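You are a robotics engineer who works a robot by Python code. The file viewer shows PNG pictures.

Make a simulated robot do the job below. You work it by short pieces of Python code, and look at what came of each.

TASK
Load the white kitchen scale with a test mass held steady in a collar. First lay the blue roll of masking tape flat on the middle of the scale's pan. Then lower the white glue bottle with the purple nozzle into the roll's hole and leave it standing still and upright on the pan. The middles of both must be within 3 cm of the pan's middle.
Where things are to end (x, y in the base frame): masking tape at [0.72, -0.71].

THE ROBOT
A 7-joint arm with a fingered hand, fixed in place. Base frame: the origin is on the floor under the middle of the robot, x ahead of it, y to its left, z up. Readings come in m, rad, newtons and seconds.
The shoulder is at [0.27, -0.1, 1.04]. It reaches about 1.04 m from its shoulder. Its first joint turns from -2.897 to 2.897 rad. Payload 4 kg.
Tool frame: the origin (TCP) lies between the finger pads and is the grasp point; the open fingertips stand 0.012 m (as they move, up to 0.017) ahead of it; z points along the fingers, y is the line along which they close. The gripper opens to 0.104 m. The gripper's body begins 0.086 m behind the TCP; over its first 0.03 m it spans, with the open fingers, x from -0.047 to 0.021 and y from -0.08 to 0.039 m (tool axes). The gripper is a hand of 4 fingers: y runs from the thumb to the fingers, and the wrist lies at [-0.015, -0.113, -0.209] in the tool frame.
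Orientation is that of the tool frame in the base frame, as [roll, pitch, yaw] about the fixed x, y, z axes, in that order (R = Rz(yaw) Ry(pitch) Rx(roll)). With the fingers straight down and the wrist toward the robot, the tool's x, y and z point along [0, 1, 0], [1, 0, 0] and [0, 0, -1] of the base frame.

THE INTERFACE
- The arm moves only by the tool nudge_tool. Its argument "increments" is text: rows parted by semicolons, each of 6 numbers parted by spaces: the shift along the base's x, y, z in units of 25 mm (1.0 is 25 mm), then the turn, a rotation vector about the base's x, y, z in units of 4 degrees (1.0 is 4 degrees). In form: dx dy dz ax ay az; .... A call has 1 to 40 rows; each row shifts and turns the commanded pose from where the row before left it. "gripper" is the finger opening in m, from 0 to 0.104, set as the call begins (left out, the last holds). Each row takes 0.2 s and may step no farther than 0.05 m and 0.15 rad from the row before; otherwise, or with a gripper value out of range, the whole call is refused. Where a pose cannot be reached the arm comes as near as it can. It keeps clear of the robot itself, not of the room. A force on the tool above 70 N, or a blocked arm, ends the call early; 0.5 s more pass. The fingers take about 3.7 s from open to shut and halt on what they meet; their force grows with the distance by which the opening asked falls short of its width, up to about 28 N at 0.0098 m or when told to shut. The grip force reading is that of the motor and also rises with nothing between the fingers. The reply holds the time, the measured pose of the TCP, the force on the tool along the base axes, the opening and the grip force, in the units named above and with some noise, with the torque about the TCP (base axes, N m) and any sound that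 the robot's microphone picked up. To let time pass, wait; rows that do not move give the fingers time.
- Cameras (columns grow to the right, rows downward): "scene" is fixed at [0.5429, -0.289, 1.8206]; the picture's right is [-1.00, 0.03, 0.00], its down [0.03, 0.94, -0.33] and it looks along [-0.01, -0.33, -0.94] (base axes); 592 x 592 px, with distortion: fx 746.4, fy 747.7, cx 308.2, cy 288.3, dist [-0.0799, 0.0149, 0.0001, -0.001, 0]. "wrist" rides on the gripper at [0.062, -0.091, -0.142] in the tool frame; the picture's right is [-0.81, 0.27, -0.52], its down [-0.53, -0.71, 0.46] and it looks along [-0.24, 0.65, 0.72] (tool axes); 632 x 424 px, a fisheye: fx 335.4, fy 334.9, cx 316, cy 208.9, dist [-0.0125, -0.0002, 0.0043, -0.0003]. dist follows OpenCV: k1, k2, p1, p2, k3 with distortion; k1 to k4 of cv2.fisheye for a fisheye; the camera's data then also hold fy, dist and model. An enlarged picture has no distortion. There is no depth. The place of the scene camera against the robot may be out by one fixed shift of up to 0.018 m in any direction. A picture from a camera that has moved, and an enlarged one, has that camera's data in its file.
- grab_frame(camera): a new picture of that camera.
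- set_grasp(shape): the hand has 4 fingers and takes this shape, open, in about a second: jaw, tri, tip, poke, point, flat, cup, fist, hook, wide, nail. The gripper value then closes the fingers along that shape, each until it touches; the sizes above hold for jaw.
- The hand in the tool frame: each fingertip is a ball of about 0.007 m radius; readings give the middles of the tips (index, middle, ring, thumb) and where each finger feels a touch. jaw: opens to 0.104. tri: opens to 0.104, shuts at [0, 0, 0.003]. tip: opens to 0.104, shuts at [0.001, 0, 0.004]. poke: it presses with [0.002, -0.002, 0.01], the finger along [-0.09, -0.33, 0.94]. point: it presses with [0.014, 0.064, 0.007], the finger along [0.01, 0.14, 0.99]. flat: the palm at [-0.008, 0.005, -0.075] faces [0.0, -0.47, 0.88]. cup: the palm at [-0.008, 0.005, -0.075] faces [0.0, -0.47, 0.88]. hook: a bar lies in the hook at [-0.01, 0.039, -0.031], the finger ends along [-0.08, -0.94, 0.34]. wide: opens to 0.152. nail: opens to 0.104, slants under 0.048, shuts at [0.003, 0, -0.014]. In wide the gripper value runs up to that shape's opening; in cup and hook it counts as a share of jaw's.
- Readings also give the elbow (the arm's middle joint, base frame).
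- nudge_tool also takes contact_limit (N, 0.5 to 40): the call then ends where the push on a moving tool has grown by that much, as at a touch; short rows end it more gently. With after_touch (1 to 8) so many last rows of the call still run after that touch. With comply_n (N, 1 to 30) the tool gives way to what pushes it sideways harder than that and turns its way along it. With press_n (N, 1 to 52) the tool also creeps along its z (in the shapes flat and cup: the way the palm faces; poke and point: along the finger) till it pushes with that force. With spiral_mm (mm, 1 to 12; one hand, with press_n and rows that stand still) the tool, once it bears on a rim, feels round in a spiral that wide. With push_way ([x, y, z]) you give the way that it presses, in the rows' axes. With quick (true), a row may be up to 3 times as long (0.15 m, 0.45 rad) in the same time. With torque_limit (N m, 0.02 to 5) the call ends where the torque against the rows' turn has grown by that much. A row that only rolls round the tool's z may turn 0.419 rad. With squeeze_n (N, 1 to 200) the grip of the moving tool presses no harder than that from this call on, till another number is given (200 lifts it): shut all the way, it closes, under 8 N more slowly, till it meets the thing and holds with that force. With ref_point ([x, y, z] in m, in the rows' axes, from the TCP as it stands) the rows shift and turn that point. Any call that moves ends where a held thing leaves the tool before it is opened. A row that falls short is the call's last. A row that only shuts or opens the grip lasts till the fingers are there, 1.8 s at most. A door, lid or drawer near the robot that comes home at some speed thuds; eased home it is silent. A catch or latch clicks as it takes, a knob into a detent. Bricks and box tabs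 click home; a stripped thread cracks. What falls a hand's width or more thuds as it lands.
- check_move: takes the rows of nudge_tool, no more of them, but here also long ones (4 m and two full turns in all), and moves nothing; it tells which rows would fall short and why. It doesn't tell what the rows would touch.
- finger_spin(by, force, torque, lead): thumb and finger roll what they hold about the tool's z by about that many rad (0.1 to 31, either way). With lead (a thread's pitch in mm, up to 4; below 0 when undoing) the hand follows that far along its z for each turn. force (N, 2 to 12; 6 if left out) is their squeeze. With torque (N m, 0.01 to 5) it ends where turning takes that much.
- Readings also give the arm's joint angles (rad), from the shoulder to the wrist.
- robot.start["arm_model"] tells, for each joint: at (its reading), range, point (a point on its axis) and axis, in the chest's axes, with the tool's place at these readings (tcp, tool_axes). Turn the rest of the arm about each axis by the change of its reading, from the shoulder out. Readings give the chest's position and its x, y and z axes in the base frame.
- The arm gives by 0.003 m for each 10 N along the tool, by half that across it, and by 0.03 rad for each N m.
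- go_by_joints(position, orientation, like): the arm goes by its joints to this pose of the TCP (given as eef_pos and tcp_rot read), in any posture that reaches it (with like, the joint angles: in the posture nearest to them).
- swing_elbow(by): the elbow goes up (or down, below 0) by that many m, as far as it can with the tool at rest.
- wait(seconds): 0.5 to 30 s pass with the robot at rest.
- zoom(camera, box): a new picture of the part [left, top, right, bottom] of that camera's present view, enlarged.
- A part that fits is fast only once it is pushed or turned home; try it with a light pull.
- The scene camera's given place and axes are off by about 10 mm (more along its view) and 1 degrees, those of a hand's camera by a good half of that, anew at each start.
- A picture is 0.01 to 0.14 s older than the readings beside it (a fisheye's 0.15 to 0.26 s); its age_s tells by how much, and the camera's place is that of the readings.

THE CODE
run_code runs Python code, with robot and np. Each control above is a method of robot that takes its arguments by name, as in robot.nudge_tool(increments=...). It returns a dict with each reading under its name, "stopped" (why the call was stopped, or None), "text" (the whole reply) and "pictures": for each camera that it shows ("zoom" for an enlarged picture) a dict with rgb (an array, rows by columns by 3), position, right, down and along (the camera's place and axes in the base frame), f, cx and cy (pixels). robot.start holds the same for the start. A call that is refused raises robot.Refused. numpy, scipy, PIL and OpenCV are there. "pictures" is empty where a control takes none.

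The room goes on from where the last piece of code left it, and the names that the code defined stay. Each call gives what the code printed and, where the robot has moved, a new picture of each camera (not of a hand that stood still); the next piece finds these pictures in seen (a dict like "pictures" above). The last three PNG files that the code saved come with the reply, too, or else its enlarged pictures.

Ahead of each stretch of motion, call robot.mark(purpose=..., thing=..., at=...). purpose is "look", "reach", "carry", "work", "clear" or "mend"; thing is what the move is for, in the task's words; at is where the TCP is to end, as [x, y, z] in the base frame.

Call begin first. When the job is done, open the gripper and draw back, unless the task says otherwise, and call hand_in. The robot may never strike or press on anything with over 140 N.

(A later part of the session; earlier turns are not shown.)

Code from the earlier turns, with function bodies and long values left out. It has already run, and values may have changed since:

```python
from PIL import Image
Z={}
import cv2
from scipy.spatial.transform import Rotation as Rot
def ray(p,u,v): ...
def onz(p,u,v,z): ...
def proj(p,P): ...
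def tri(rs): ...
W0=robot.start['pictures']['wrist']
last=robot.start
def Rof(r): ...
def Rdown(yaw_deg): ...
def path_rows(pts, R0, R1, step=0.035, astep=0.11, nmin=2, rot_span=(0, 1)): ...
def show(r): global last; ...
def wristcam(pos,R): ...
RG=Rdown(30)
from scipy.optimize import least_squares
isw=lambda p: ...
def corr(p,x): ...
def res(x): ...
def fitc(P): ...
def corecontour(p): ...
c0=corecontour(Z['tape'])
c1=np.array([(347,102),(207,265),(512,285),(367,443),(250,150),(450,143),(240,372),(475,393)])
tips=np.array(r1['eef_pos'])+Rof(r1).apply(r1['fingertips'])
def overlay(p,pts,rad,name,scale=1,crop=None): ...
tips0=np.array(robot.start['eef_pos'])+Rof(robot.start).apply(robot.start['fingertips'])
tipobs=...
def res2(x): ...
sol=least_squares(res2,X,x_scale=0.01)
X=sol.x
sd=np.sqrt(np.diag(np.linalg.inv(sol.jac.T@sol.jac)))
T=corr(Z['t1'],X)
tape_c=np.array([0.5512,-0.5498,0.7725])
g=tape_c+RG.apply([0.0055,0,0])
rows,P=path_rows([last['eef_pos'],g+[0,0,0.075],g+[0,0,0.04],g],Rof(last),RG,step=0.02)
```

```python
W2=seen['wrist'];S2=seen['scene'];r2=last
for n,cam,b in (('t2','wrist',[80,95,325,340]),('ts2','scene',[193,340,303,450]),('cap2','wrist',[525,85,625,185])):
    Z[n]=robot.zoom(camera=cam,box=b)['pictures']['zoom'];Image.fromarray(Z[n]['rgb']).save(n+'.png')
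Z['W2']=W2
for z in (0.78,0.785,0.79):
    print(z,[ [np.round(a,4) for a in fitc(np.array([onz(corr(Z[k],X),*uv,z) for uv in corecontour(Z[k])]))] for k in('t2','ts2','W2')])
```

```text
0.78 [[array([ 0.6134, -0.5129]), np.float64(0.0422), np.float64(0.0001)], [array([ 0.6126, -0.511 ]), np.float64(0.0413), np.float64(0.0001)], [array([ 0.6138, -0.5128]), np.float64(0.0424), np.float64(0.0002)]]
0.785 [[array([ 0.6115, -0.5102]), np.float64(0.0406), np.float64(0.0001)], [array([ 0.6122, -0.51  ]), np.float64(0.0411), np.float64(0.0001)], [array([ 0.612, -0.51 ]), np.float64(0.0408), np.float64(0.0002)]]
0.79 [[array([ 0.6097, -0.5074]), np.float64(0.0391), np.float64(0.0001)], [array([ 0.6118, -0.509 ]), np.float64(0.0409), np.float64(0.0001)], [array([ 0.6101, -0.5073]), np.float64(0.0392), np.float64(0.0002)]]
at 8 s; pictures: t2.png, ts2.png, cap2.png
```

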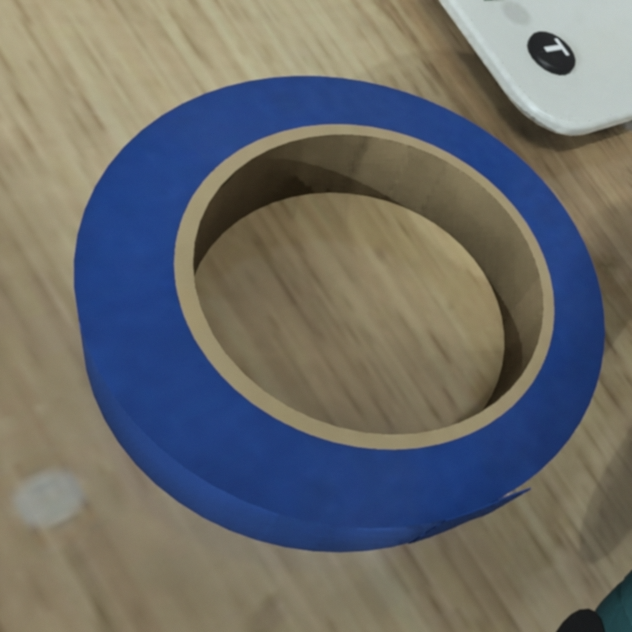

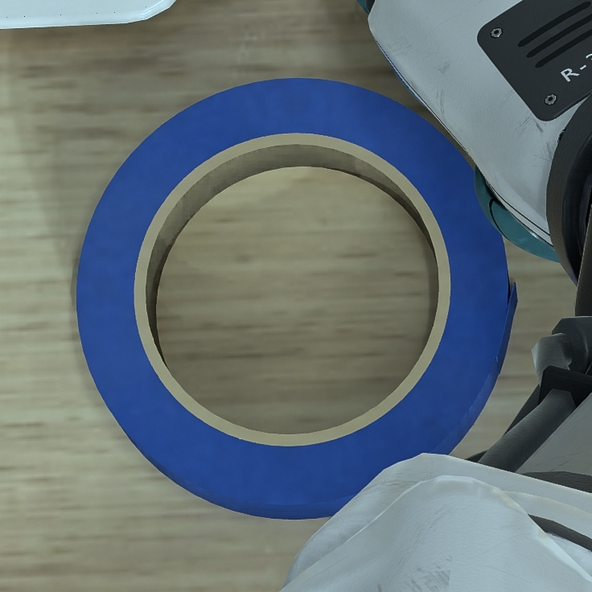

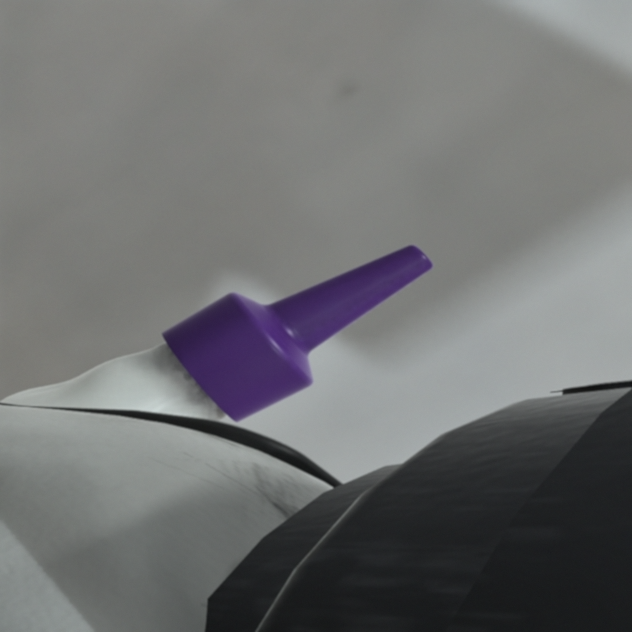

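```python
tipP,e=tri([ray(corr(Z['glue'],X),294,93),ray(corr(Z['cap2'],X),423,256)]);print('nozzle tip',tipP,e)
def onaxis(p,uv,c):
    o,d=ray(p,*uv);t=((c[:2]-o[:2])@d[:2])/(d[:2]@d[:2]);Q=o+t*d;return Q[2].round(4),np.linalg.norm(Q[:2]-c[:2]).round(4)
for uv in [(162,335),(238,421),(234,292),(313,383),(268,305),(308,353)]:print(uv,onaxis(corr(Z['cap2'],X),uv,tipP))
tape_c=np.array([0.612,-0.510,0.7725])
g=tape_c+RG.apply([0.0055,0,0]);g[2]=0.7728
robot.mark(purpose='reach',thing='blue roll of masking tape',at=g.tolist())
rows,P=path_rows([last['eef_pos'],g],Rof(last),RG,step=0.018)
show(robot.nudge_tool(increments=rows))
```

```text
nozzle tip [ 0.51045769 -0.75076166  0.93246903] [np.float64(2.935083703491213e-05), np.float64(2.9350837034767113e-05)]
(162, 335) (np.float64(0.8904), np.float64(0.0142))
(238, 421) (np.float64(0.891), np.float64(0.0141))
(234, 292) (np.float64(0.9059), np.float64(0.0143))
(313, 383) (np.float64(0.9058), np.float64(0.014))
(268, 305) (np.float64(0.9089), np.float64(0.0074))
(308, 353) (np.float64(0.9086), np.float64(0.0072))
time: 10.3
eef_pos: [0.6186, -0.507, 0.7724]
tcp_rot: [3.137, 0.0, 0.52]
force: [0.0, 0.0, 0.3]
ft_torque: [0.02, -0.02, -0.02]
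finger_gap: 0.1382
grasp_force: 0.2
shape: wide
fingertips: [[0.0071, 0.0755, -0.0079], [-0.011, 0.0765, -0.0067], [-0.0276, 0.077, -0.0107], [-0.0006, -0.0769, -0.0072]]
joint angles: [0.25, 0.846, -0.716, 2.244, 2.62, 0.515, -2.149]
elbow: [0.5912, -0.2111, 1.2981]
joints allow a turn about the tool's z of: [5.76, -4.189]
chest position: [0.2712, -0.0002, 1.039]
chest axes: [[1.0, 0.0, -0.0017], [0.0, 1.0, 0.0015], [0.0017, -0.0015, 1.0]]
at 10 s; pictures: scene, wrist
```

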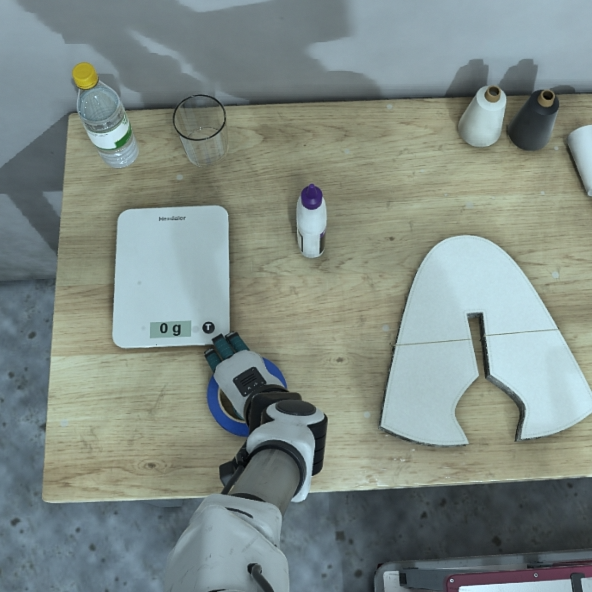

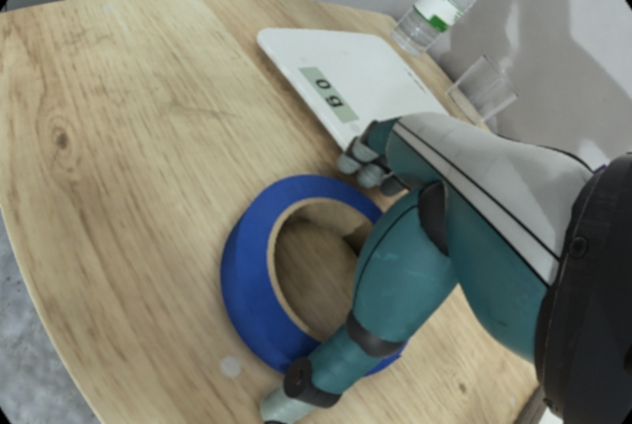

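```python
robot.mark(purpose='reach',thing='blue roll of masking tape',at=g.tolist())
show(robot.nudge_tool(increments='0 0 0 0 0 0',gripper=0.09,squeeze_n=12))
```

```text
time: 11.5
eef_pos: [0.616, -0.5064, 0.7721]
tcp_rot: [-3.14, 0.003, 0.52]
force: [-0.1, -0.9, 3.0]
mean force: [-0.02, 0.46, 0.53]
ft_torque: [0.03, 0.01, 0.05]
finger_gap: 0.1177
grasp_force: 11.7
shape: wide
fingertips: [[0.0058, 0.0588, 0.0024], [-0.0116, 0.0594, 0.0024], [-0.0268, 0.0554, 0.0], [0.0005, -0.0626, -0.0012]]
touch: [[0.0063, 0.0507, -0.012], [-0.0094, 0.0544, 0.0022], [-0.026, 0.0504, 0.0003], [-0.0027, -0.0556, -0.0124]]
joint angles: [0.253, 0.843, -0.712, 2.241, 2.611, 0.506, -2.143]
elbow: [0.589, -0.2095, 1.2975]
joints allow a turn about the tool's z of: [5.76, -4.189]
chest position: [0.2712, -0.0001, 1.0391]
chest axes: [[1.0, 0.0, -0.0017], [0.0, 1.0, 0.0014], [0.0017, -0.0014, 1.0]]
stopped in row 1: the held thing left the tool; the commanded pose is now the measured one
at 11 s; pictures: scene, wrist
```

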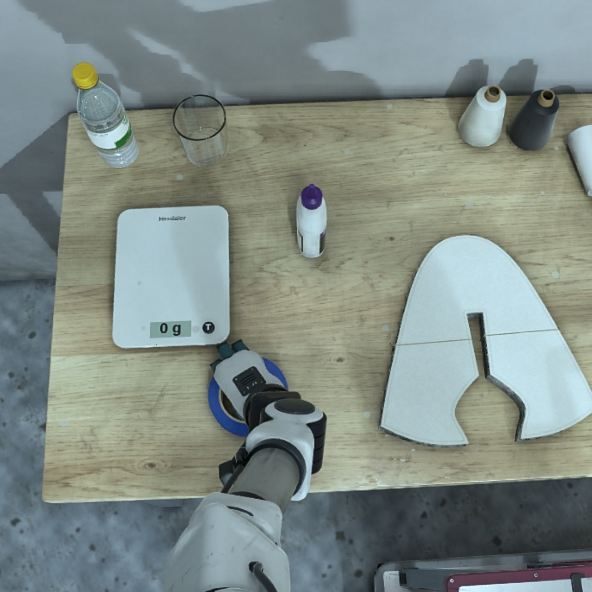

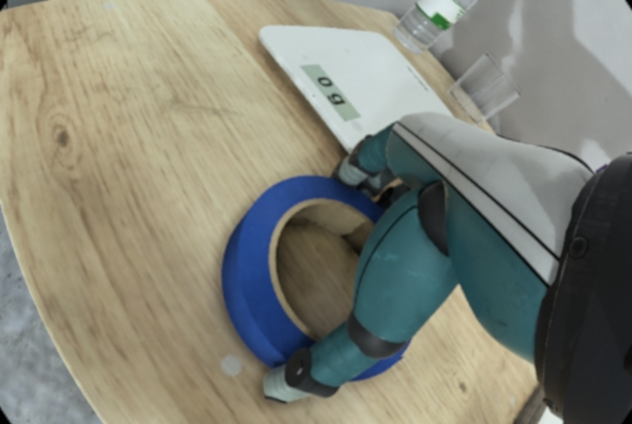

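```python
r3=last
Z['t3']=robot.zoom(camera='wrist',box=[200,140,460,410])['pictures']['zoom'];Image.fromarray(Z['t3']['rgb']).save('t3.png')
Z['th3']=robot.zoom(camera='wrist',box=[240,320,340,420])['pictures']['zoom'];Image.fromarray(Z['th3']['rgb']).save('th3.png')
```

```text
at 11 s; pictures: t3.png, th3.png
```

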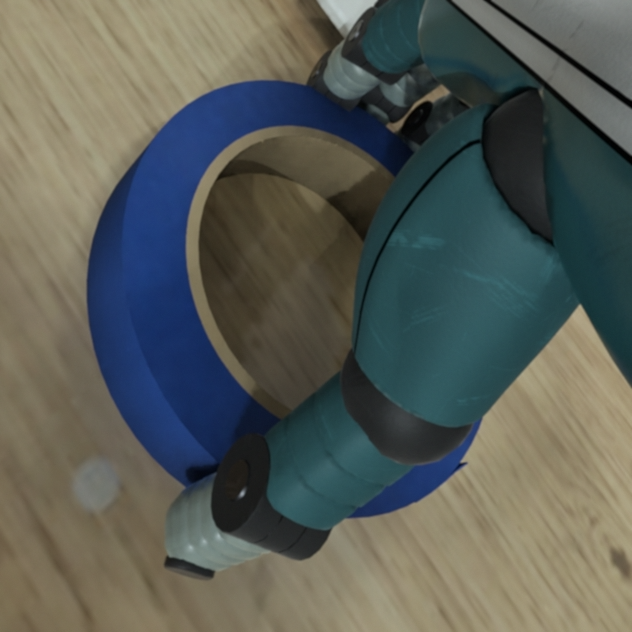

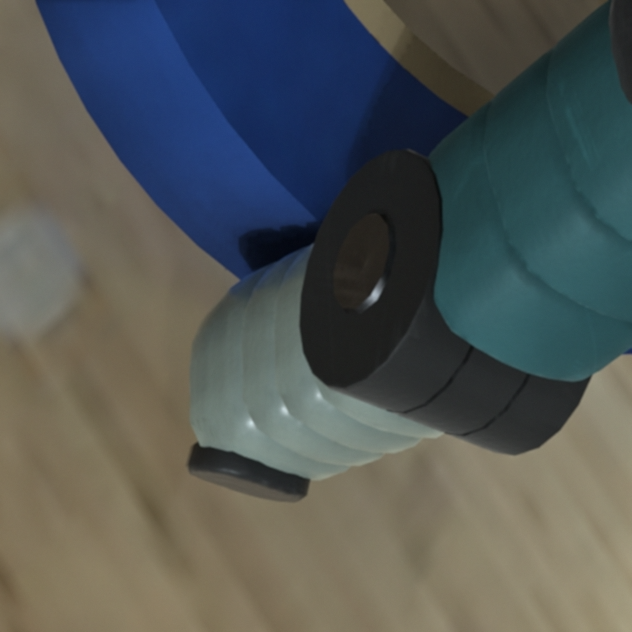

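```python
pan=np.array([0.7195,-0.711,0.779])
pl=pan+RG.apply([0.0055,0,0]);pl[2]=0.779+0.0125
robot.mark(purpose='carry',thing='blue roll of masking tape',at=pl.tolist())
p0=np.array(last['eef_pos'])
rows,P=path_rows([p0,p0+[0,0,0.03],p0+[0.003,-0.005,0.05]],Rof(last),Rof(last),step=0.013)
show(robot.nudge_tool(increments=rows))
```

```text
time: 13.3
eef_pos: [0.6194, -0.5119, 0.8226]
tcp_rot: [-3.138, 0.003, 0.52]
force: [-1.3, -0.2, -1.4]
ft_torque: [0.01, 0.01, -0.02]
finger_gap: 0.1095
grasp_force: 11.9
shape: wide
fingertips: [[0.0067, 0.0594, 0.0034], [-0.0114, 0.0577, 0.004], [-0.0279, 0.0542, 0.001], [0.0002, -0.0627, -0.0011]]
touch: [[0.0049, 0.0501, -0.0098], [-0.0107, 0.053, 0.004], [-0.0258, 0.0475, 0.0006], [-0.0009, -0.0584, -0.0105]]
joint angles: [0.267, 0.7, -0.709, 2.236, 2.505, 0.382, -2.119]
elbow: [0.5507, -0.2018, 1.3452]
joints allow a turn about the tool's z of: [5.76, -4.189]
chest position: [0.2712, -0.0003, 1.0391]
chest axes: [[1.0, 0.0, -0.0017], [0.0, 1.0, 0.0016], [0.0017, -0.0016, 1.0]]
at 13 s; pictures: scene, wrist
```

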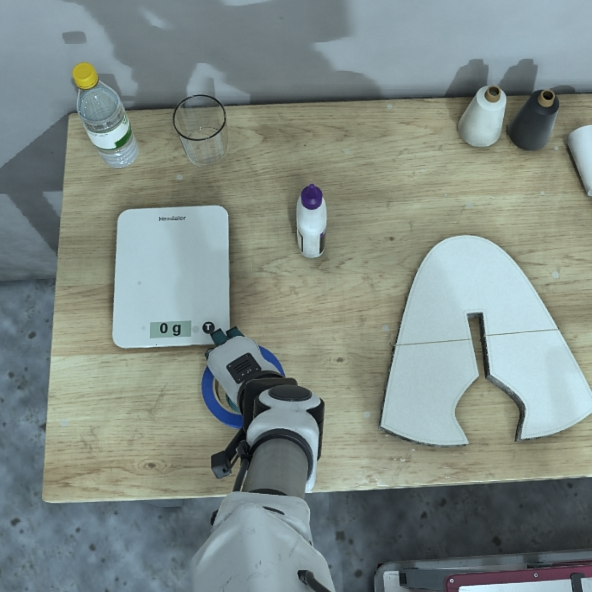

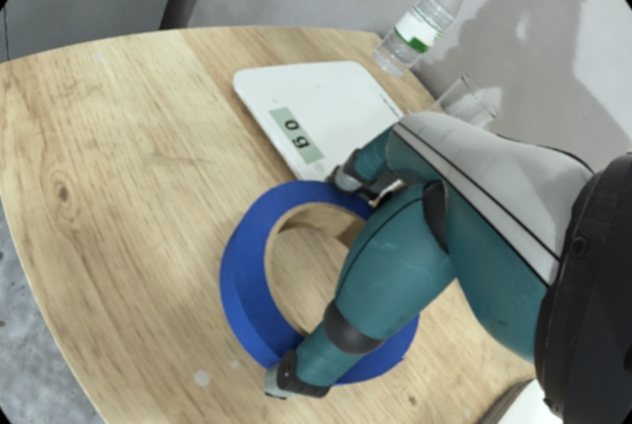

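```python
r4=last
Z['t4']=robot.zoom(camera='wrist',box=[200,150,450,400])['pictures']['zoom'];Image.fromarray(Z['t4']['rgb']).save('t4.png')
```

```text
at 13 s; pictures: t4.png
```

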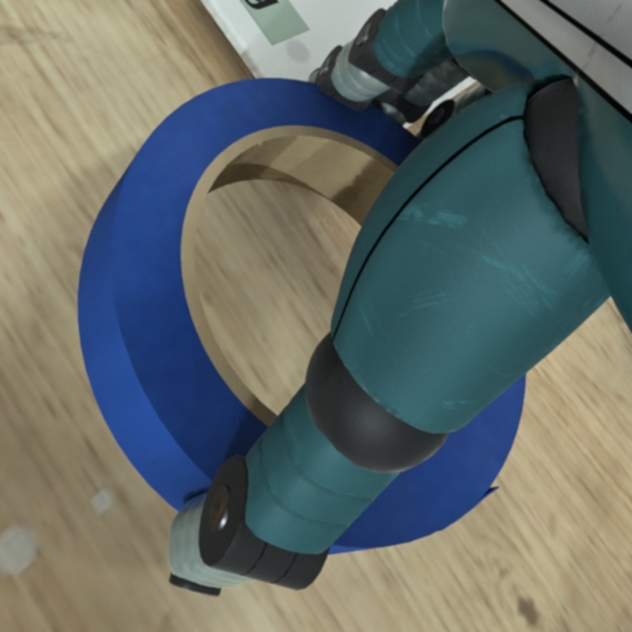

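```python
def fitroll(p,groups,c0_):
    def f(x):
        n=np.array([x[3],x[4],1.]);n/=np.linalg.norm(n);r=[]
        for R_,h,L in groups:
            c=x[:3]+h*n
            for uv in L:
                o,d=ray(p,*uv);Q=o+d*((c-o)@n)/(d@n);r.append(np.linalg.norm(Q-c)-R_)
        return np.array(r)*1000
    s=least_squares(f,np.r_[c0_,0,0],x_scale=[.001,.001,.001,.01,.01]);return s.x,np.std(s.fun)
x,e=fitroll(corr(Z['t4'],X),[(0.041,0,[(290,126),(230,146),(195,190),(181,260),(196,335),(235,398),(265,425),(360,141),(395,163)]),
 (0.0557,0,[(270,78),(200,95),(150,139),(115,290),(140,370),(180,440),(525,395),(510,450),(420,537),(350,551)]),
 (0.0557,-0.024,[(78,300),(90,380),(130,460),(172,507),(92,228)]),(0.038,-0.024,[(215,189),(260,179),(320,195),(355,222)])],[0.614,-0.511,0.833])
print(x,e);off=x[:3]-np.array(last['eef_pos']);print(off,Rof(last).inv().apply(off))
```

```text
[ 0.61341915 -0.51331932  0.83520977  0.04651868 -0.0087759 ] 0.37308218718872266
[-0.00598085 -0.00141932  0.01260977] [-0.00593333 -0.00178528 -0.01258569]
at 13 s; pictures: none, as the robot has not moved
```

```python
Rc=Rot.from_rotvec([-0.005,-0.03,0]);RP=Rc*Rof(last)
pl=pan-Rc.apply(off);pl[2]=0.7905
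robot.mark(purpose='carry',thing='blue roll of masking tape',at=pl.tolist())
p0=np.array(last['eef_pos'])
rows,P=path_rows([p0,p0+[0.02,-0.04,0.02],pl+[0,0,0.065],pl+[0,0,0.014]],Rof(last),RP,step=0.028)
print(robot.check_move(increments=rows)['text'])
show(robot.nudge_tool(increments=rows))
```

```text
every row is in reach
fingertips at the last pose, as now bent (base frame): [[0.762, -0.757, 0.803], [0.746, -0.765, 0.801], [0.729, -0.77, 0.804], [0.696, -0.655, 0.804]]
time: 16.3
eef_pos: [0.7283, -0.7101, 0.8054]
tcp_rot: [3.124, -0.024, 0.519]
force: [-0.8, 0.3, -0.4]
ft_torque: [0.02, 0.0, 0.03]
finger_gap: 0.1077
grasp_force: 11.8
shape: wide
fingertips: [[0.0059, 0.0565, 0.003], [-0.0106, 0.0576, 0.0038], [-0.0272, 0.0531, 0.0008], [0.0008, -0.0641, -0.0013]]
touch: [[0.0063, 0.0484, -0.0062], [-0.0122, 0.052, 0.0025], [-0.0263, 0.0463, 0.0008], [-0.0005, -0.0579, -0.0113]]
joint angles: [0.991, 0.913, 0.087, 1.501, 2.091, -0.12, -2.033]
elbow: [0.4681, -0.3983, 1.2682]
joints allow a turn about the tool's z of: [1.92, -0.524]
chest position: [0.2721, -0.0026, 1.0393]
chest axes: [[1.0, -0.0001, -0.0017], [0.0001, 1.0, 0.0023], [0.0017, -0.0023, 1.0]]
at 16 s; pictures: scene, wrist
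```

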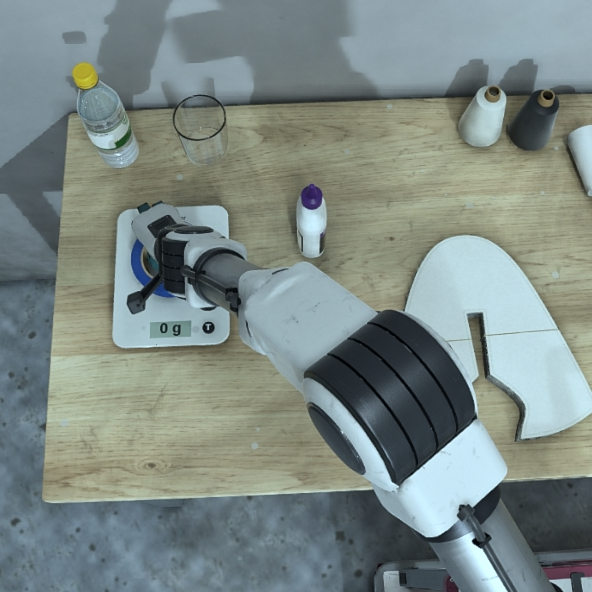

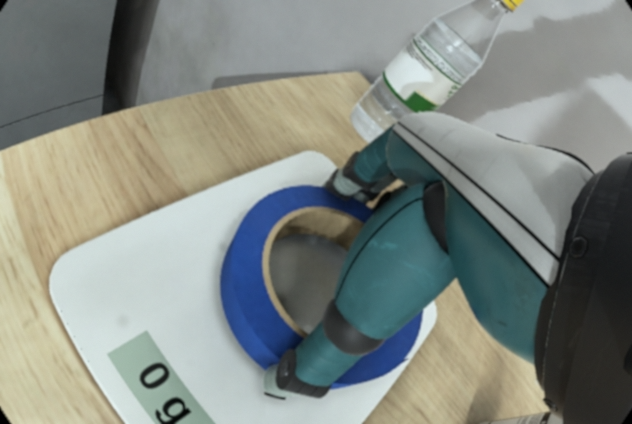

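```python
p0=np.array(last['eef_pos'])
rows='; '.join(['-0.012 0.004 -0.12 0 0 0']*3+['0 0 -0.07 0 0 0']*5)
show(robot.nudge_tool(increments=rows,contact_limit=2.5))
```

```text
time: 17.8
eef_pos: [0.7266, -0.7086, 0.7961]
tcp_rot: [3.12, -0.025, 0.519]
force: [0.5, 0.0, 1.5]
ft_torque: [0.02, -0.06, -0.02]
finger_gap: 0.1077
grasp_force: 11.8
shape: wide
fingertips: [[0.0044, 0.0569, 0.0028], [-0.0101, 0.0567, 0.0043], [-0.0272, 0.0531, 0.0008], [0.0008, -0.0641, -0.0013]]
touch: [[0.0055, 0.0491, -0.0055], [-0.012, 0.0518, 0.0037], [-0.0257, 0.0462, 0.0002], [-0.001, -0.0584, -0.01]]
joint angles: [0.965, 0.925, 0.044, 1.504, 2.08, -0.089, -1.998]
elbow: [0.4776, -0.3982, 1.2649]
joints allow a turn about the tool's z of: [1.92, -0.524]
chest position: [0.2721, -0.0024, 1.0394]
chest axes: [[1.0, 0.0, -0.0017], [0.0, 1.0, 0.0022], [0.0017, -0.0022, 1.0]]
stopped in row 5: the force on the tool changed by as much as was asked; the commanded pose now lies on the row's line, as far along as the tool got
at 18 s; pictures: scene, wrist
```

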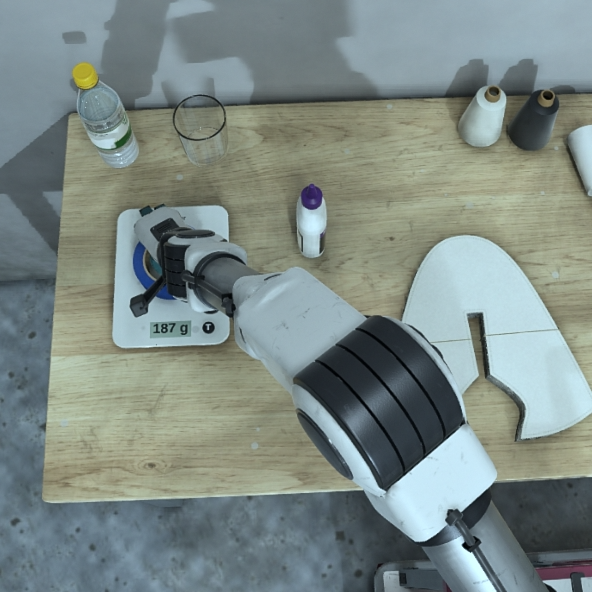

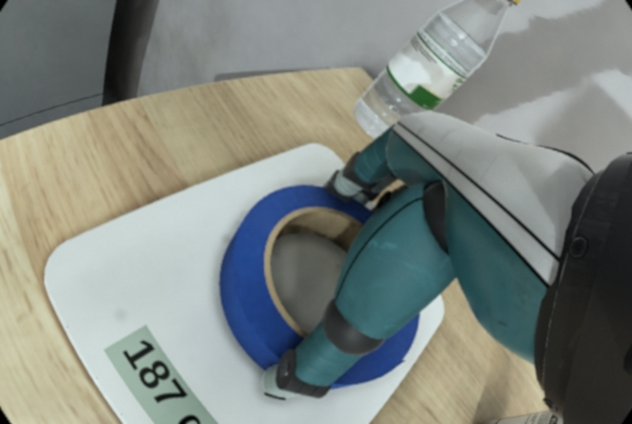

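```python
p0=np.array(last['eef_pos']);up=p0+[-0.003,0,0.06]
bot=np.array([0.5105,-0.7508,0.898])
hov=bot+RG.apply([0.001,0,0]);hov[2]=0.958
rowsA,_=path_rows([p0,p0+[0,0,0.04],up],Rof(last),RG,step=0.025)
rowsB,P=path_rows([up,up+[-0.01,0,0.13],hov+[0.10,0.02,0.045],hov],RG,RG,step=0.036)
print(P.round(3));c=robot.check_move(increments=rowsA+'; '+rowsB)['text'];print(c)
if 'every row is in reach' in c:
    robot.mark(purpose='clear',thing='blue roll of masking tape',at=up.tolist())
    show(robot.nudge_tool(increments='0 0 0 0 0 0',gripper=0.134))
    if last['finger_gap']>0.125 and not last.get('touch'):
        show(robot.nudge_tool(increments=rowsA))
        if not last['stopped']:
            robot.mark(purpose='reach',thing='white glue bottle with the purple nozzle',at=hov.tolist())
            show(robot.nudge_tool(increments=rowsB,gripper=0.104))
```

```text
[[ 0.724 -0.709  0.856]
 [ 0.723 -0.709  0.861]
 [ 0.721 -0.709  0.875]
 [ 0.717 -0.709  0.895]
 [ 0.708 -0.711  0.92 ]
 [ 0.691 -0.714  0.945]
 [ 0.666 -0.719  0.966]
 [ 0.635 -0.725  0.977]
 [ 0.603 -0.732  0.98 ]
 [ 0.573 -0.738  0.978]
 [ 0.548 -0.743  0.972]
 [ 0.528 -0.747  0.965]
 [ 0.516 -0.749  0.96 ]
 [ 0.511 -0.75   0.958]]
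every row is in reach
fingertips at the last pose, as now bent (base frame): [[0.544, -0.798, 0.954], [0.531, -0.805, 0.954], [0.514, -0.81, 0.957], [0.48, -0.695, 0.959]]
time: 19.0
eef_pos: [0.7265, -0.7086, 0.7961]
tcp_rot: [3.123, -0.021, 0.52]
force: [0.2, -0.3, -0.1]
mean force: [0.23, 0.06, 0.29]
ft_torque: [-0.01, 0.04, 0.0]
finger_gap: 0.1341
grasp_force: 0.0
shape: wide
fingertips: [[0.0053, 0.0742, -0.0071], [-0.0109, 0.0739, -0.0053], [-0.028, 0.0739, -0.0093], [-0.0001, -0.074, -0.0065]]
joint angles: [0.969, 0.925, 0.049, 1.503, 2.08, -0.094, -2.002]
elbow: [0.4776, -0.3986, 1.2623]
joints allow a turn about the tool's z of: [1.92, -0.524]
chest position: [0.2721, -0.0025, 1.0394]
chest axes: [[1.0, 0.0, -0.0017], [0.0, 1.0, 0.0023], [0.0017, -0.0023, 1.0]]
time: 20.2
eef_pos: [0.7222, -0.7086, 0.8552]
tcp_rot: [3.14, 0.003, 0.528]
force: [0.2, 0.8, 0.0]
ft_torque: [-0.01, -0.01, 0.01]
finger_gap: 0.1337
grasp_force: 0.0
shape: wide
fingertips: [[0.0062, 0.0732, -0.0074], [-0.0109, 0.0739, -0.0053], [-0.028, 0.0739, -0.0093], [-0.0001, -0.074, -0.0065]]
joint angles: [1.117, 0.85, 0.29, 1.496, 2.103, -0.288, -2.161]
elbow: [0.435, -0.4039, 1.2906]
joints allow a turn about the tool's z of: [1.92, -0.524]
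chest position: [0.272, -0.0025, 1.0394]
chest axes: [[1.0, 0.0001, -0.0016], [-0.0001, 1.0, 0.0023], [0.0016, -0.0023, 1.0]]
time: 23.1
eef_pos: [0.5112, -0.7515, 0.9572]
tcp_rot: [3.14, 0.003, 0.53]
force: [0.7, -1.0, -0.2]
ft_torque: [0.0, 0.0, 0.01]
finger_gap: 0.1061
grasp_force: 0.1
shape: wide
fingertips: [[0.0063, 0.0575, 0.0015], [-0.0122, 0.0586, 0.0042], [-0.0278, 0.0595, 0.0007], [0.0003, -0.0586, 0.002]]
joint angles: [1.798, 0.703, 0.768, 1.672, 2.225, -0.38, -2.648]
elbow: [0.2296, -0.3929, 1.343]
joints allow a turn about the tool's z of: [2.618, -0.349]
chest position: [0.2716, -0.0025, 1.0395]
chest axes: [[1.0, 0.0001, -0.0013], [-0.0001, 1.0, 0.0023], [0.0013, -0.0023, 1.0]]
at 23 s; pictures: scene, wrist
```

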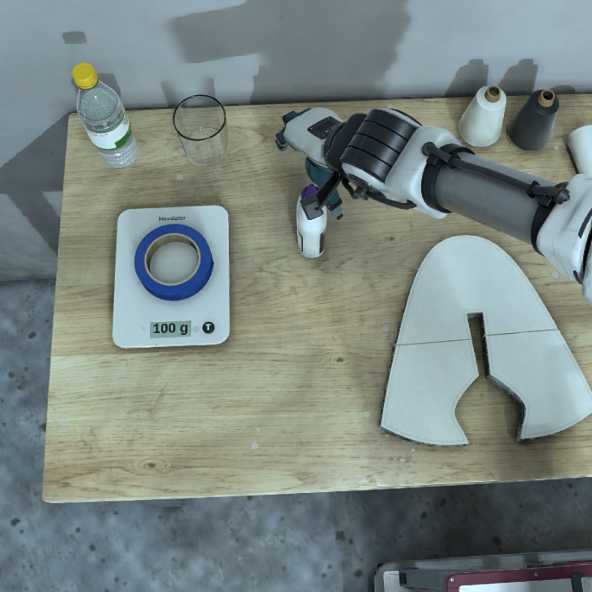

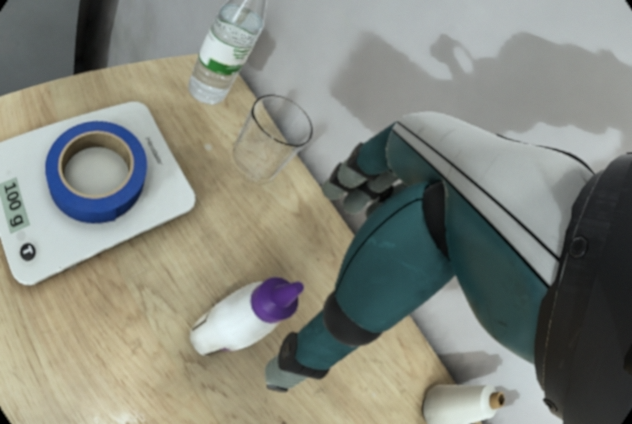

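```python
for n,cam,b in (('b5','wrist',[180,245,320,385]),('ts5','scene',[119,207,229,317]),('t5','wrist',[35,110,160,235])):
    Z[n]=robot.zoom(camera=cam,box=b)['pictures']['zoom'];Image.fromarray(Z[n]['rgb']).save(n+'.png')
for z in (0.80,0.804,0.808):
    print(z,[ [np.round(a,4) for a in fitc(np.array([onz(corr(Z[k],X),*uv,z) for uv in corecontour(Z[k])]))] for k in('t5','ts5')])
print(proj(corr(Z['b5'],X),tipP))
```

```text
0.8 [[array([ 0.7136, -0.7128]), np.float64(0.0417), np.float64(0.0001)], [array([ 0.7154, -0.7107]), np.float64(0.0411), np.float64(0.0001)]]
0.804 [[array([ 0.711 , -0.7119]), np.float64(0.0411), np.float64(0.0001)], [array([ 0.7147, -0.7091]), np.float64(0.041), np.float64(0.0001)]]
0.808 [[array([ 0.7084, -0.711 ]), np.float64(0.0406), np.float64(0.0001)], [array([ 0.714 , -0.7074]), np.float64(0.0408), np.float64(0.0001)]]
[[516.48136705 149.81413465]]
at 23 s; pictures: b5.png, ts5.png, t5.png
```

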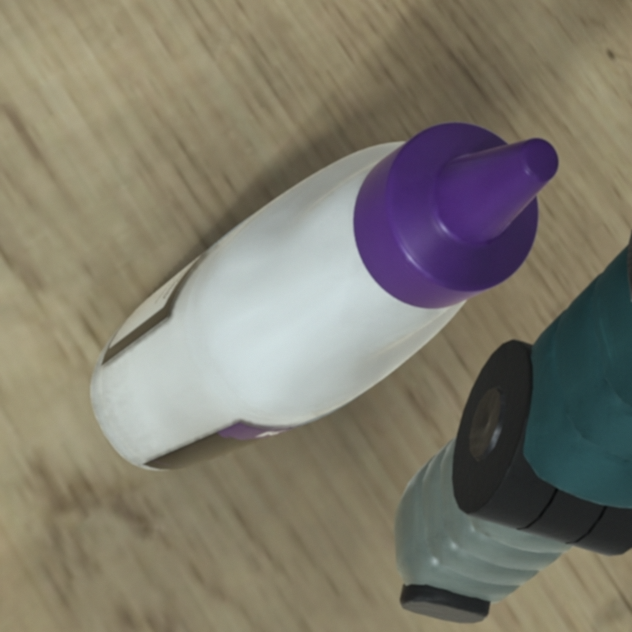

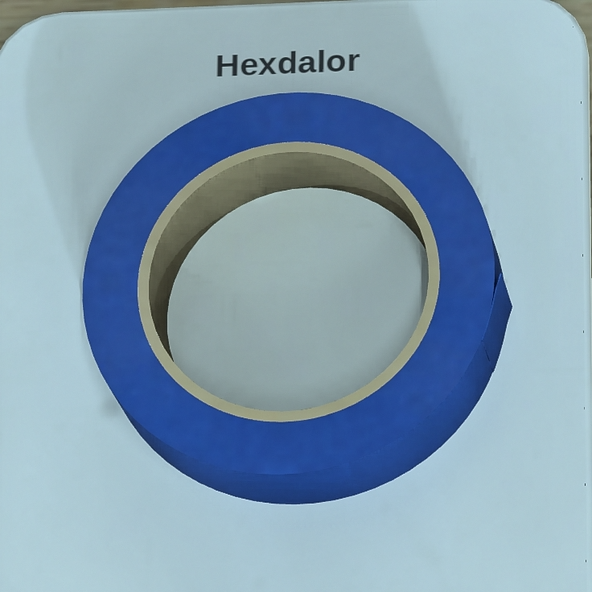

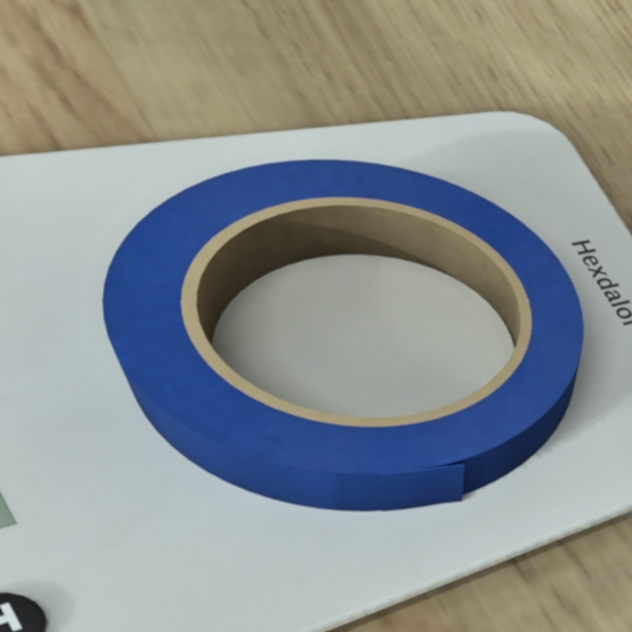

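```python
B=corr(Z['b5'],X)
print('tip',onz(B,541,160,0.9325),tri([ray(B,541,160),ray(corr(Z['cap2'],X),423,256)]))
for z in (0.902,0.906,0.91): print(z,fitc(np.array([onz(B,*uv,z) for uv in [(458,123),(420,134),(538,210),(525,258),(480,290),(385,200),(405,258)]])))
print('cap bottom',fitc(np.array([onz(B,*uv,0.8907) for uv in [(354,222),(365,180),(372,277),(430,308)]])))
print('base',[onz(B,*uv,0.761).round(4) for uv in[(92,380),(93,410),(108,440),(140,467)]])
G=corr(Z['glue'],X);print([onz(G,*uv,0.761).round(4) for uv in[(293,520),(245,508),(340,506),(220,470),(370,470)]])
```

```text
tip [ 0.5068673  -0.75345178  0.9325    ] (array([ 0.50840723, -0.75370018,  0.93257934]), [np.float64(0.0015617711688586788), np.float64(0.0015617711688587982)])
0.902 (array([ 0.50688942, -0.75504435]), np.float64(0.014804976519371264), np.float64(0.0001079862312598948))
0.906 (array([ 0.50711642, -0.75277689]), np.float64(0.01450377848234143), np.float64(0.00010578931856380617))
0.91 (array([ 0.50734342, -0.75050943]), np.float64(0.014202580445336304), np.float64(0.0001035924058676968))
cap bottom (array([ 0.50708343, -0.75324753]), np.float64(0.014528076111605632), np.float64(3.267745062889699e-05))
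base [array([ 0.5195, -0.7241,  0.761 ]), array([ 0.5135, -0.7209,  0.761 ]), array([ 0.5056, -0.7203,  0.761 ]), array([ 0.4958, -0.7232,  0.761 ])]
[array([ 0.5115, -0.7175,  0.761 ]), array([ 0.5236, -0.7215,  0.761 ]), array([ 0.4993, -0.7208,  0.761 ]), array([ 0.5295, -0.7323,  0.761 ]), array([ 0.491 , -0.7304,  0.761 ])]
at 23 s; pictures: none, as the robot has not moved
```

```python
bot=np.array([0.5074,-0.7529,0.898])
g=bot+RG.apply([0.001,0,0]);g[2]=0.9025
robot.mark(purpose='reach',thing='white glue bottle with the purple nozzle',at=g.tolist())
show(robot.set_grasp(shape='tri'))
rows,P=path_rows([last['eef_pos'],g+[0,0,0.03],g],Rof(last),RG,step=0.011)
show(robot.nudge_tool(increments=rows,gripper=0.05))
```

```text
time: 24.0
eef_pos: [0.5117, -0.7514, 0.9571]
tcp_rot: [3.14, 0.003, 0.528]
force: [0.0, -0.1, 0.2]
ft_torque: [-0.01, 0.0, 0.02]
finger_gap: 0.0984
grasp_force: 0.0
shape: tri
fingertips: [[0.0089, 0.0568, 0.0028], [-0.0086, 0.0591, 0.0034], [-0.0263, -0.0071, -0.0499], [0.0, -0.0591, 0.0016]]
joint angles: [1.796, 0.705, 0.768, 1.672, 2.225, -0.382, -2.648]
elbow: [0.2296, -0.3929, 1.343]
chest position: [0.2717, -0.0025, 1.0395]
chest axes: [[1.0, 0.0, -0.0013], [0.0, 1.0, 0.0023], [0.0013, -0.0023, 1.0]]
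time: 25.9
eef_pos: [0.5071, -0.7519, 0.9038]
tcp_rot: [-3.132, -0.001, 0.52]
force: [0.7, 0.1, -0.6]
ft_torque: [0.02, -0.02, 0.03]
finger_gap: 0.0495
grasp_force: 0.0
shape: tri
fingertips: [[0.0103, 0.0323, 0.0047], [-0.0093, 0.0321, 0.0037], [-0.025, -0.0066, -0.0549], [-0.0007, -0.0324, 0.0023]]
joint angles: [1.726, 0.749, 0.644, 1.702, 2.129, -0.279, -2.536]
elbow: [0.2455, -0.4118, 1.3271]
joints allow a turn about the tool's z of: [2.793, -0.349]
chest position: [0.2717, -0.0026, 1.0394]
chest axes: [[1.0, 0.0, -0.0014], [0.0, 1.0, 0.0024], [0.0014, -0.0024, 1.0]]
at 26 s; pictures: scene, wrist
```

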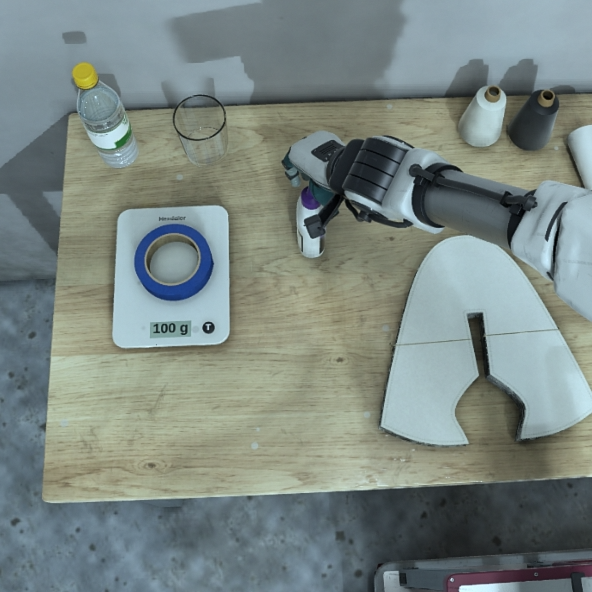

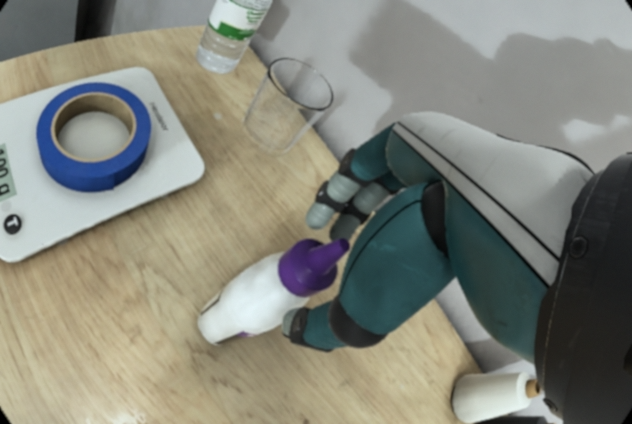

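```python
Z['b6']=robot.zoom(camera='wrist',box=[250,200,390,340])['pictures']['zoom']
def capmask(p):
    im=cv2.GaussianBlur(p['rgb'],(0,0),1).astype(int)
    m=((im[...,2]-im[...,1]>18)&(im[...,0]-im[...,1]>8)).astype(np.uint8)
    return m
def ring(c,r,n=(0,0,1)):
    n=np.array(n,float);n/=np.linalg.norm(n);a=np.cross([0,1.,0],n);a/=np.linalg.norm(a);b=np.cross(n,a)
    th=np.linspace(0,2*np.pi,60);return np.array(c)+r*(np.cos(th)[:,None]*a+np.sin(th)[:,None]*b)
def draw(p,curves,name):
    im=p['rgb'].copy()
    for C in curves: cv2.polylines(im,[proj(corr(p,X),C).round().astype(np.int32)],True,(0,255,0),1)
    Image.fromarray(im).save(name)
draw(Z['b6'],[ring([*bot[:2],0.906],0.0144),ring([*bot[:2],0.8907],0.0144),ring([*bot[:2],0.9325],0.003)],'b6.png')
Z['t6']=robot.zoom(camera='wrist',box=[25,70,165,210])['pictures']['zoom']
print(fitc(np.array([onz(corr(Z['t6'],X),*uv,0.804) for uv in corecontour(Z['t6'])])))
Z['bb6']=robot.zoom(camera='wrist',box=[180,190,380,390])['pictures']['zoom'];Image.fromarray(Z['bb6']['rgb']).save('bb6.png');r6=last
```

```text
(array([ 0.71319146, -0.70957675]), np.float64(0.040832755252884365), np.float64(0.00010349029284440041))
at 26 s; pictures: b6.png, bb6.png
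```

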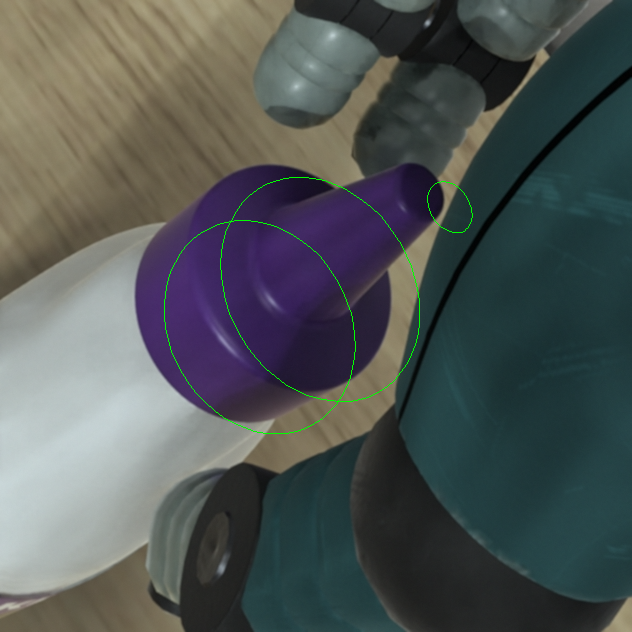

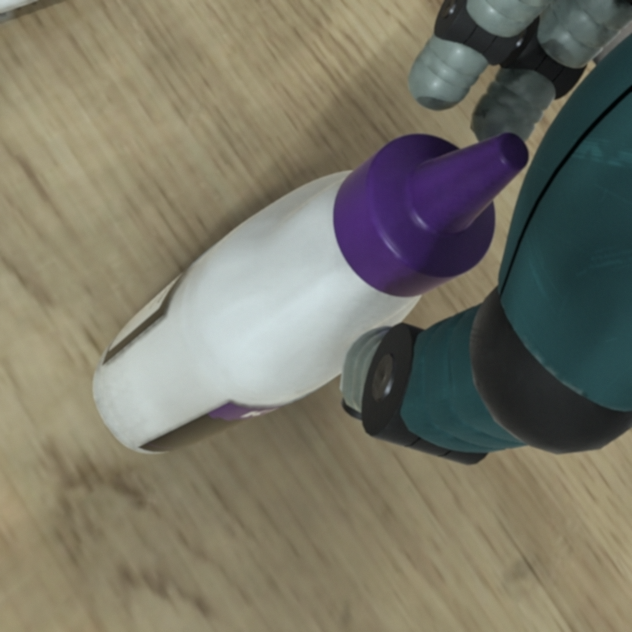

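```python
B=corr(Z['b6'],X)
for z in (0.9295,0.9325,0.9355): 
    q=onz(B,421,188,z);print('tip',q,Rof(last).inv().apply(q-last['eef_pos']))
for z in (0.8877,0.8907,0.8937): print('cap bottom',z,fitc(np.array([onz(B,*uv,z) for uv in [(135,293),(147,245),(150,355),(190,403),(240,421)]])))
for z in (0.903,0.906,0.909): print('cap top',z,fitc(np.array([onz(B,*uv,z) for uv in [(270,164),(230,174),(330,184),(391,300),(378,355),(345,385)]])))
tips6=np.array(last['eef_pos'])+Rof(last).apply(last['fingertips'])
overlay(Z['b6'],tips6,0.007,'f6.png')
```

```text
tip [ 0.51077164 -0.75384535  0.9295    ] [ 0.00224541  0.00326591 -0.02573028]
tip [ 0.5109128 -0.751019   0.9325   ] [ 0.00377527  0.00085464 -0.02870576]
tip [ 0.51105397 -0.74819265  0.9355    ] [ 0.00530513 -0.00155664 -0.03168124]
cap bottom 0.8877 (array([ 0.51072252, -0.75277472]), np.float64(0.014917184131141853), np.float64(7.493116534806253e-05))
cap bottom 0.8907 (array([ 0.51082724, -0.75071694]), np.float64(0.014633758555043874), np.float64(7.350747783974551e-05))
cap bottom 0.8937 (array([ 0.51093197, -0.74865916]), np.float64(0.014350332978932562), np.float64(7.20837903314608e-05))
cap top 0.903 (array([ 0.51061348, -0.75227271]), np.float64(0.014890708726013816), np.float64(7.565048101426447e-05))
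cap top 0.906 (array([ 0.51073174, -0.7500047 ]), np.float64(0.014577429525229776), np.float64(7.405890316065621e-05))
cap top 0.909 (array([ 0.51084999, -0.74773669]), np.float64(0.01426415032442295), np.float64(7.246732530707079e-05))
at 26 s; pictures: f6.png
```

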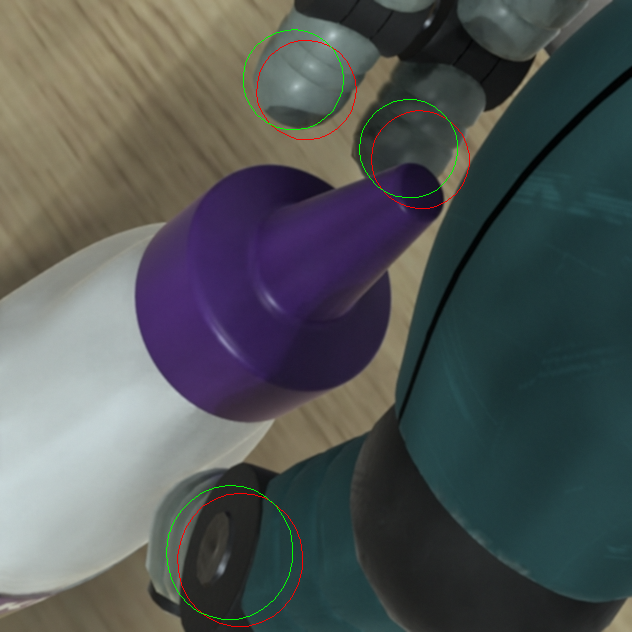

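```python
g=np.array([0.5105,-0.7505,0.9008])
robot.mark(purpose='reach',thing='white glue bottle with the purple nozzle',at=g.tolist())
d=np.array([0.0028,0.0016,-0.0025])/0.025
rows='%.3f %.3f %.3f 0 0 0; '%tuple(d)+'; '.join(['0 0 0 0 0 0']*6)
show(robot.nudge_tool(increments=rows,gripper=0.0,squeeze_n=12))
Z['b7']=robot.zoom(camera='wrist',box=[180,190,380,390])['pictures']['zoom'];Image.fromarray(Z['b7']['rgb']).save('b7.png')
```

```text
time: 27.8
eef_pos: [0.5099, -0.7495, 0.9007]
tcp_rot: [-3.132, -0.001, 0.52]
force: [0.3, -0.2, 0.7]
mean force: [-0.06, -0.15, -0.09]
ft_torque: [0.02, 0.01, 0.04]
finger_gap: 0.0232
grasp_force: 12.4
shape: tri
fingertips: [[0.0093, 0.0169, 0.0042], [-0.0093, 0.0175, 0.0035], [-0.0251, -0.0061, -0.0596], [0.0002, -0.0212, 0.0017]]
touch: [[0.0059, 0.0132, 0.0045], [-0.0067, 0.0125, 0.0037], -, [-0.0008, -0.015, 0.0027]]
joint angles: [1.712, 0.749, 0.63, 1.705, 2.121, -0.271, -2.52]
elbow: [0.2476, -0.4097, 1.3279]
joints allow a turn about the tool's z of: [2.793, -0.349]
chest position: [0.2717, -0.0026, 1.0395]
chest axes: [[1.0, 0.0, -0.0013], [0.0, 1.0, 0.0024], [0.0013, -0.0024, 1.0]]
at 28 s; pictures: scene, wrist, b7.png
```

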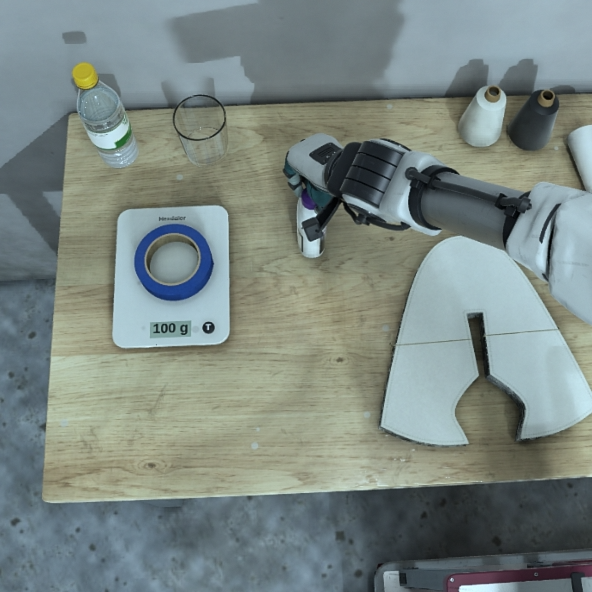

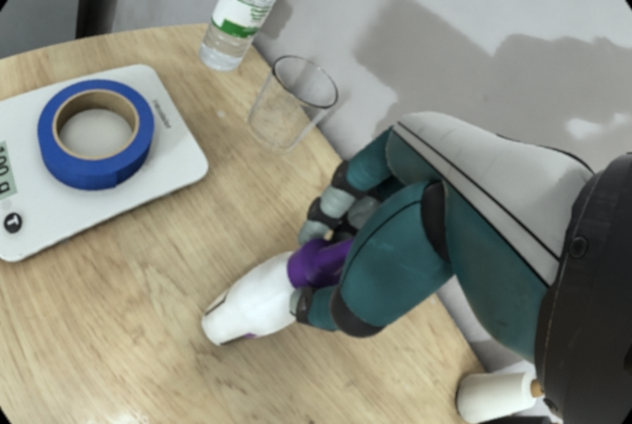

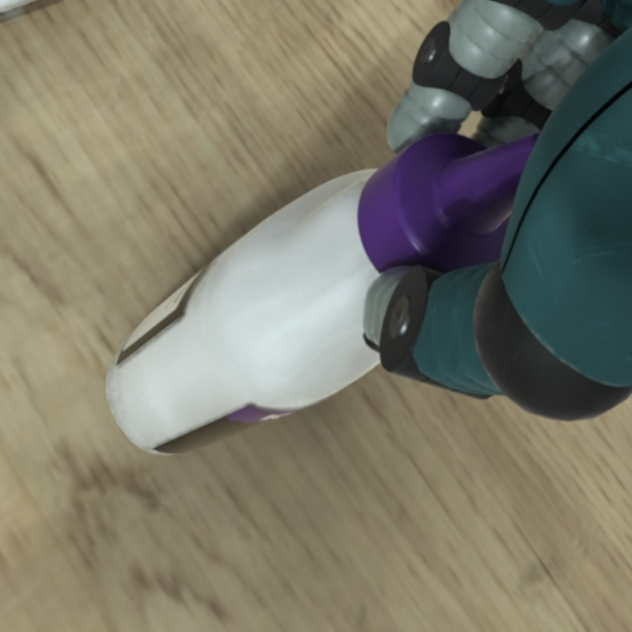

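```python
r7=last;p0=np.array(last['eef_pos'])
hole=np.array([0.7143,-0.7093])
robot.mark(purpose='carry',thing='white glue bottle with the purple nozzle',at=[0.7143,-0.7093,0.9195])
h=np.r_[hole,0.959]
rows,P=path_rows([p0,p0+[0,0,0.085],h+[-0.06,-0.01,0.04],h],Rof(last),Rof(last),step=0.025)
print(P.round(3));c=robot.check_move(increments=rows)['text'];print(c)
if 'every row is in reach' in c:
    show(robot.nudge_tool(increments=rows))
    Z['b8']=robot.zoom(camera='wrist',box=[180,190,380,390])['pictures']['zoom'];Image.fromarray(Z['b8']['rgb']).save('b8.png')
    Z['t8']=robot.zoom(camera='wrist',box=[140,235,320,415])['pictures']['zoom'];Image.fromarray(Z['t8']['rgb']).save('t8.png')
    Z['ts8']=robot.zoom(camera='scene',box=[109,187,239,317])['pictures']['zoom'];Image.fromarray(Z['ts8']['rgb']).save('ts8.png')
```

```text
[[ 0.51  -0.75   0.901]
 [ 0.51  -0.749  0.904]
 [ 0.511 -0.749  0.911]
 [ 0.514 -0.749  0.924]
 [ 0.521 -0.747  0.938]
 [ 0.534 -0.745  0.952]
 [ 0.551 -0.741  0.963]
 [ 0.572 -0.737  0.972]
 [ 0.594 -0.732  0.978]
 [ 0.617 -0.728  0.98 ]
 [ 0.64  -0.723  0.98 ]
 [ 0.66  -0.719  0.978]
 [ 0.679 -0.716  0.974]
 [ 0.694 -0.713  0.969]
 [ 0.705 -0.711  0.964]
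 [ 0.712 -0.71   0.961]
 [ 0.714 -0.709  0.959]]
every row is in reach
fingertips at the last pose, as now bent (base frame): [[0.731, -0.72, 0.955], [0.716, -0.729, 0.955], [0.69, -0.717, 1.019], [0.705, -0.692, 0.957]]
time: 31.3
eef_pos: [0.7159, -0.7098, 0.9587]
tcp_rot: [-3.133, 0.0, 0.52]
force: [0.8, -0.3, -2.8]
ft_torque: [0.0, 0.02, 0.02]
finger_gap: 0.0216
grasp_force: 11.9
shape: tri
fingertips: [[0.0078, 0.0168, 0.0042], [-0.0091, 0.0156, 0.0035], [-0.0252, -0.0045, -0.0659], [-0.0001, -0.0208, 0.0034]]
touch: [[0.0054, 0.0124, 0.0041], [-0.0069, 0.0116, 0.0036], -, [0.0008, -0.0154, 0.0027]]
joint angles: [1.326, 0.775, 0.625, 1.45, 2.136, -0.541, -2.32]
elbow: [0.37, -0.405, 1.3186]
joints allow a turn about the tool's z of: [1.745, -0.524]
chest position: [0.272, -0.0026, 1.0394]
chest axes: [[1.0, 0.0, -0.0017], [0.0, 1.0, 0.0024], [0.0017, -0.0024, 1.0]]
at 31 s; pictures: scene, wrist, b8.png, t8.png, ts8.png
```

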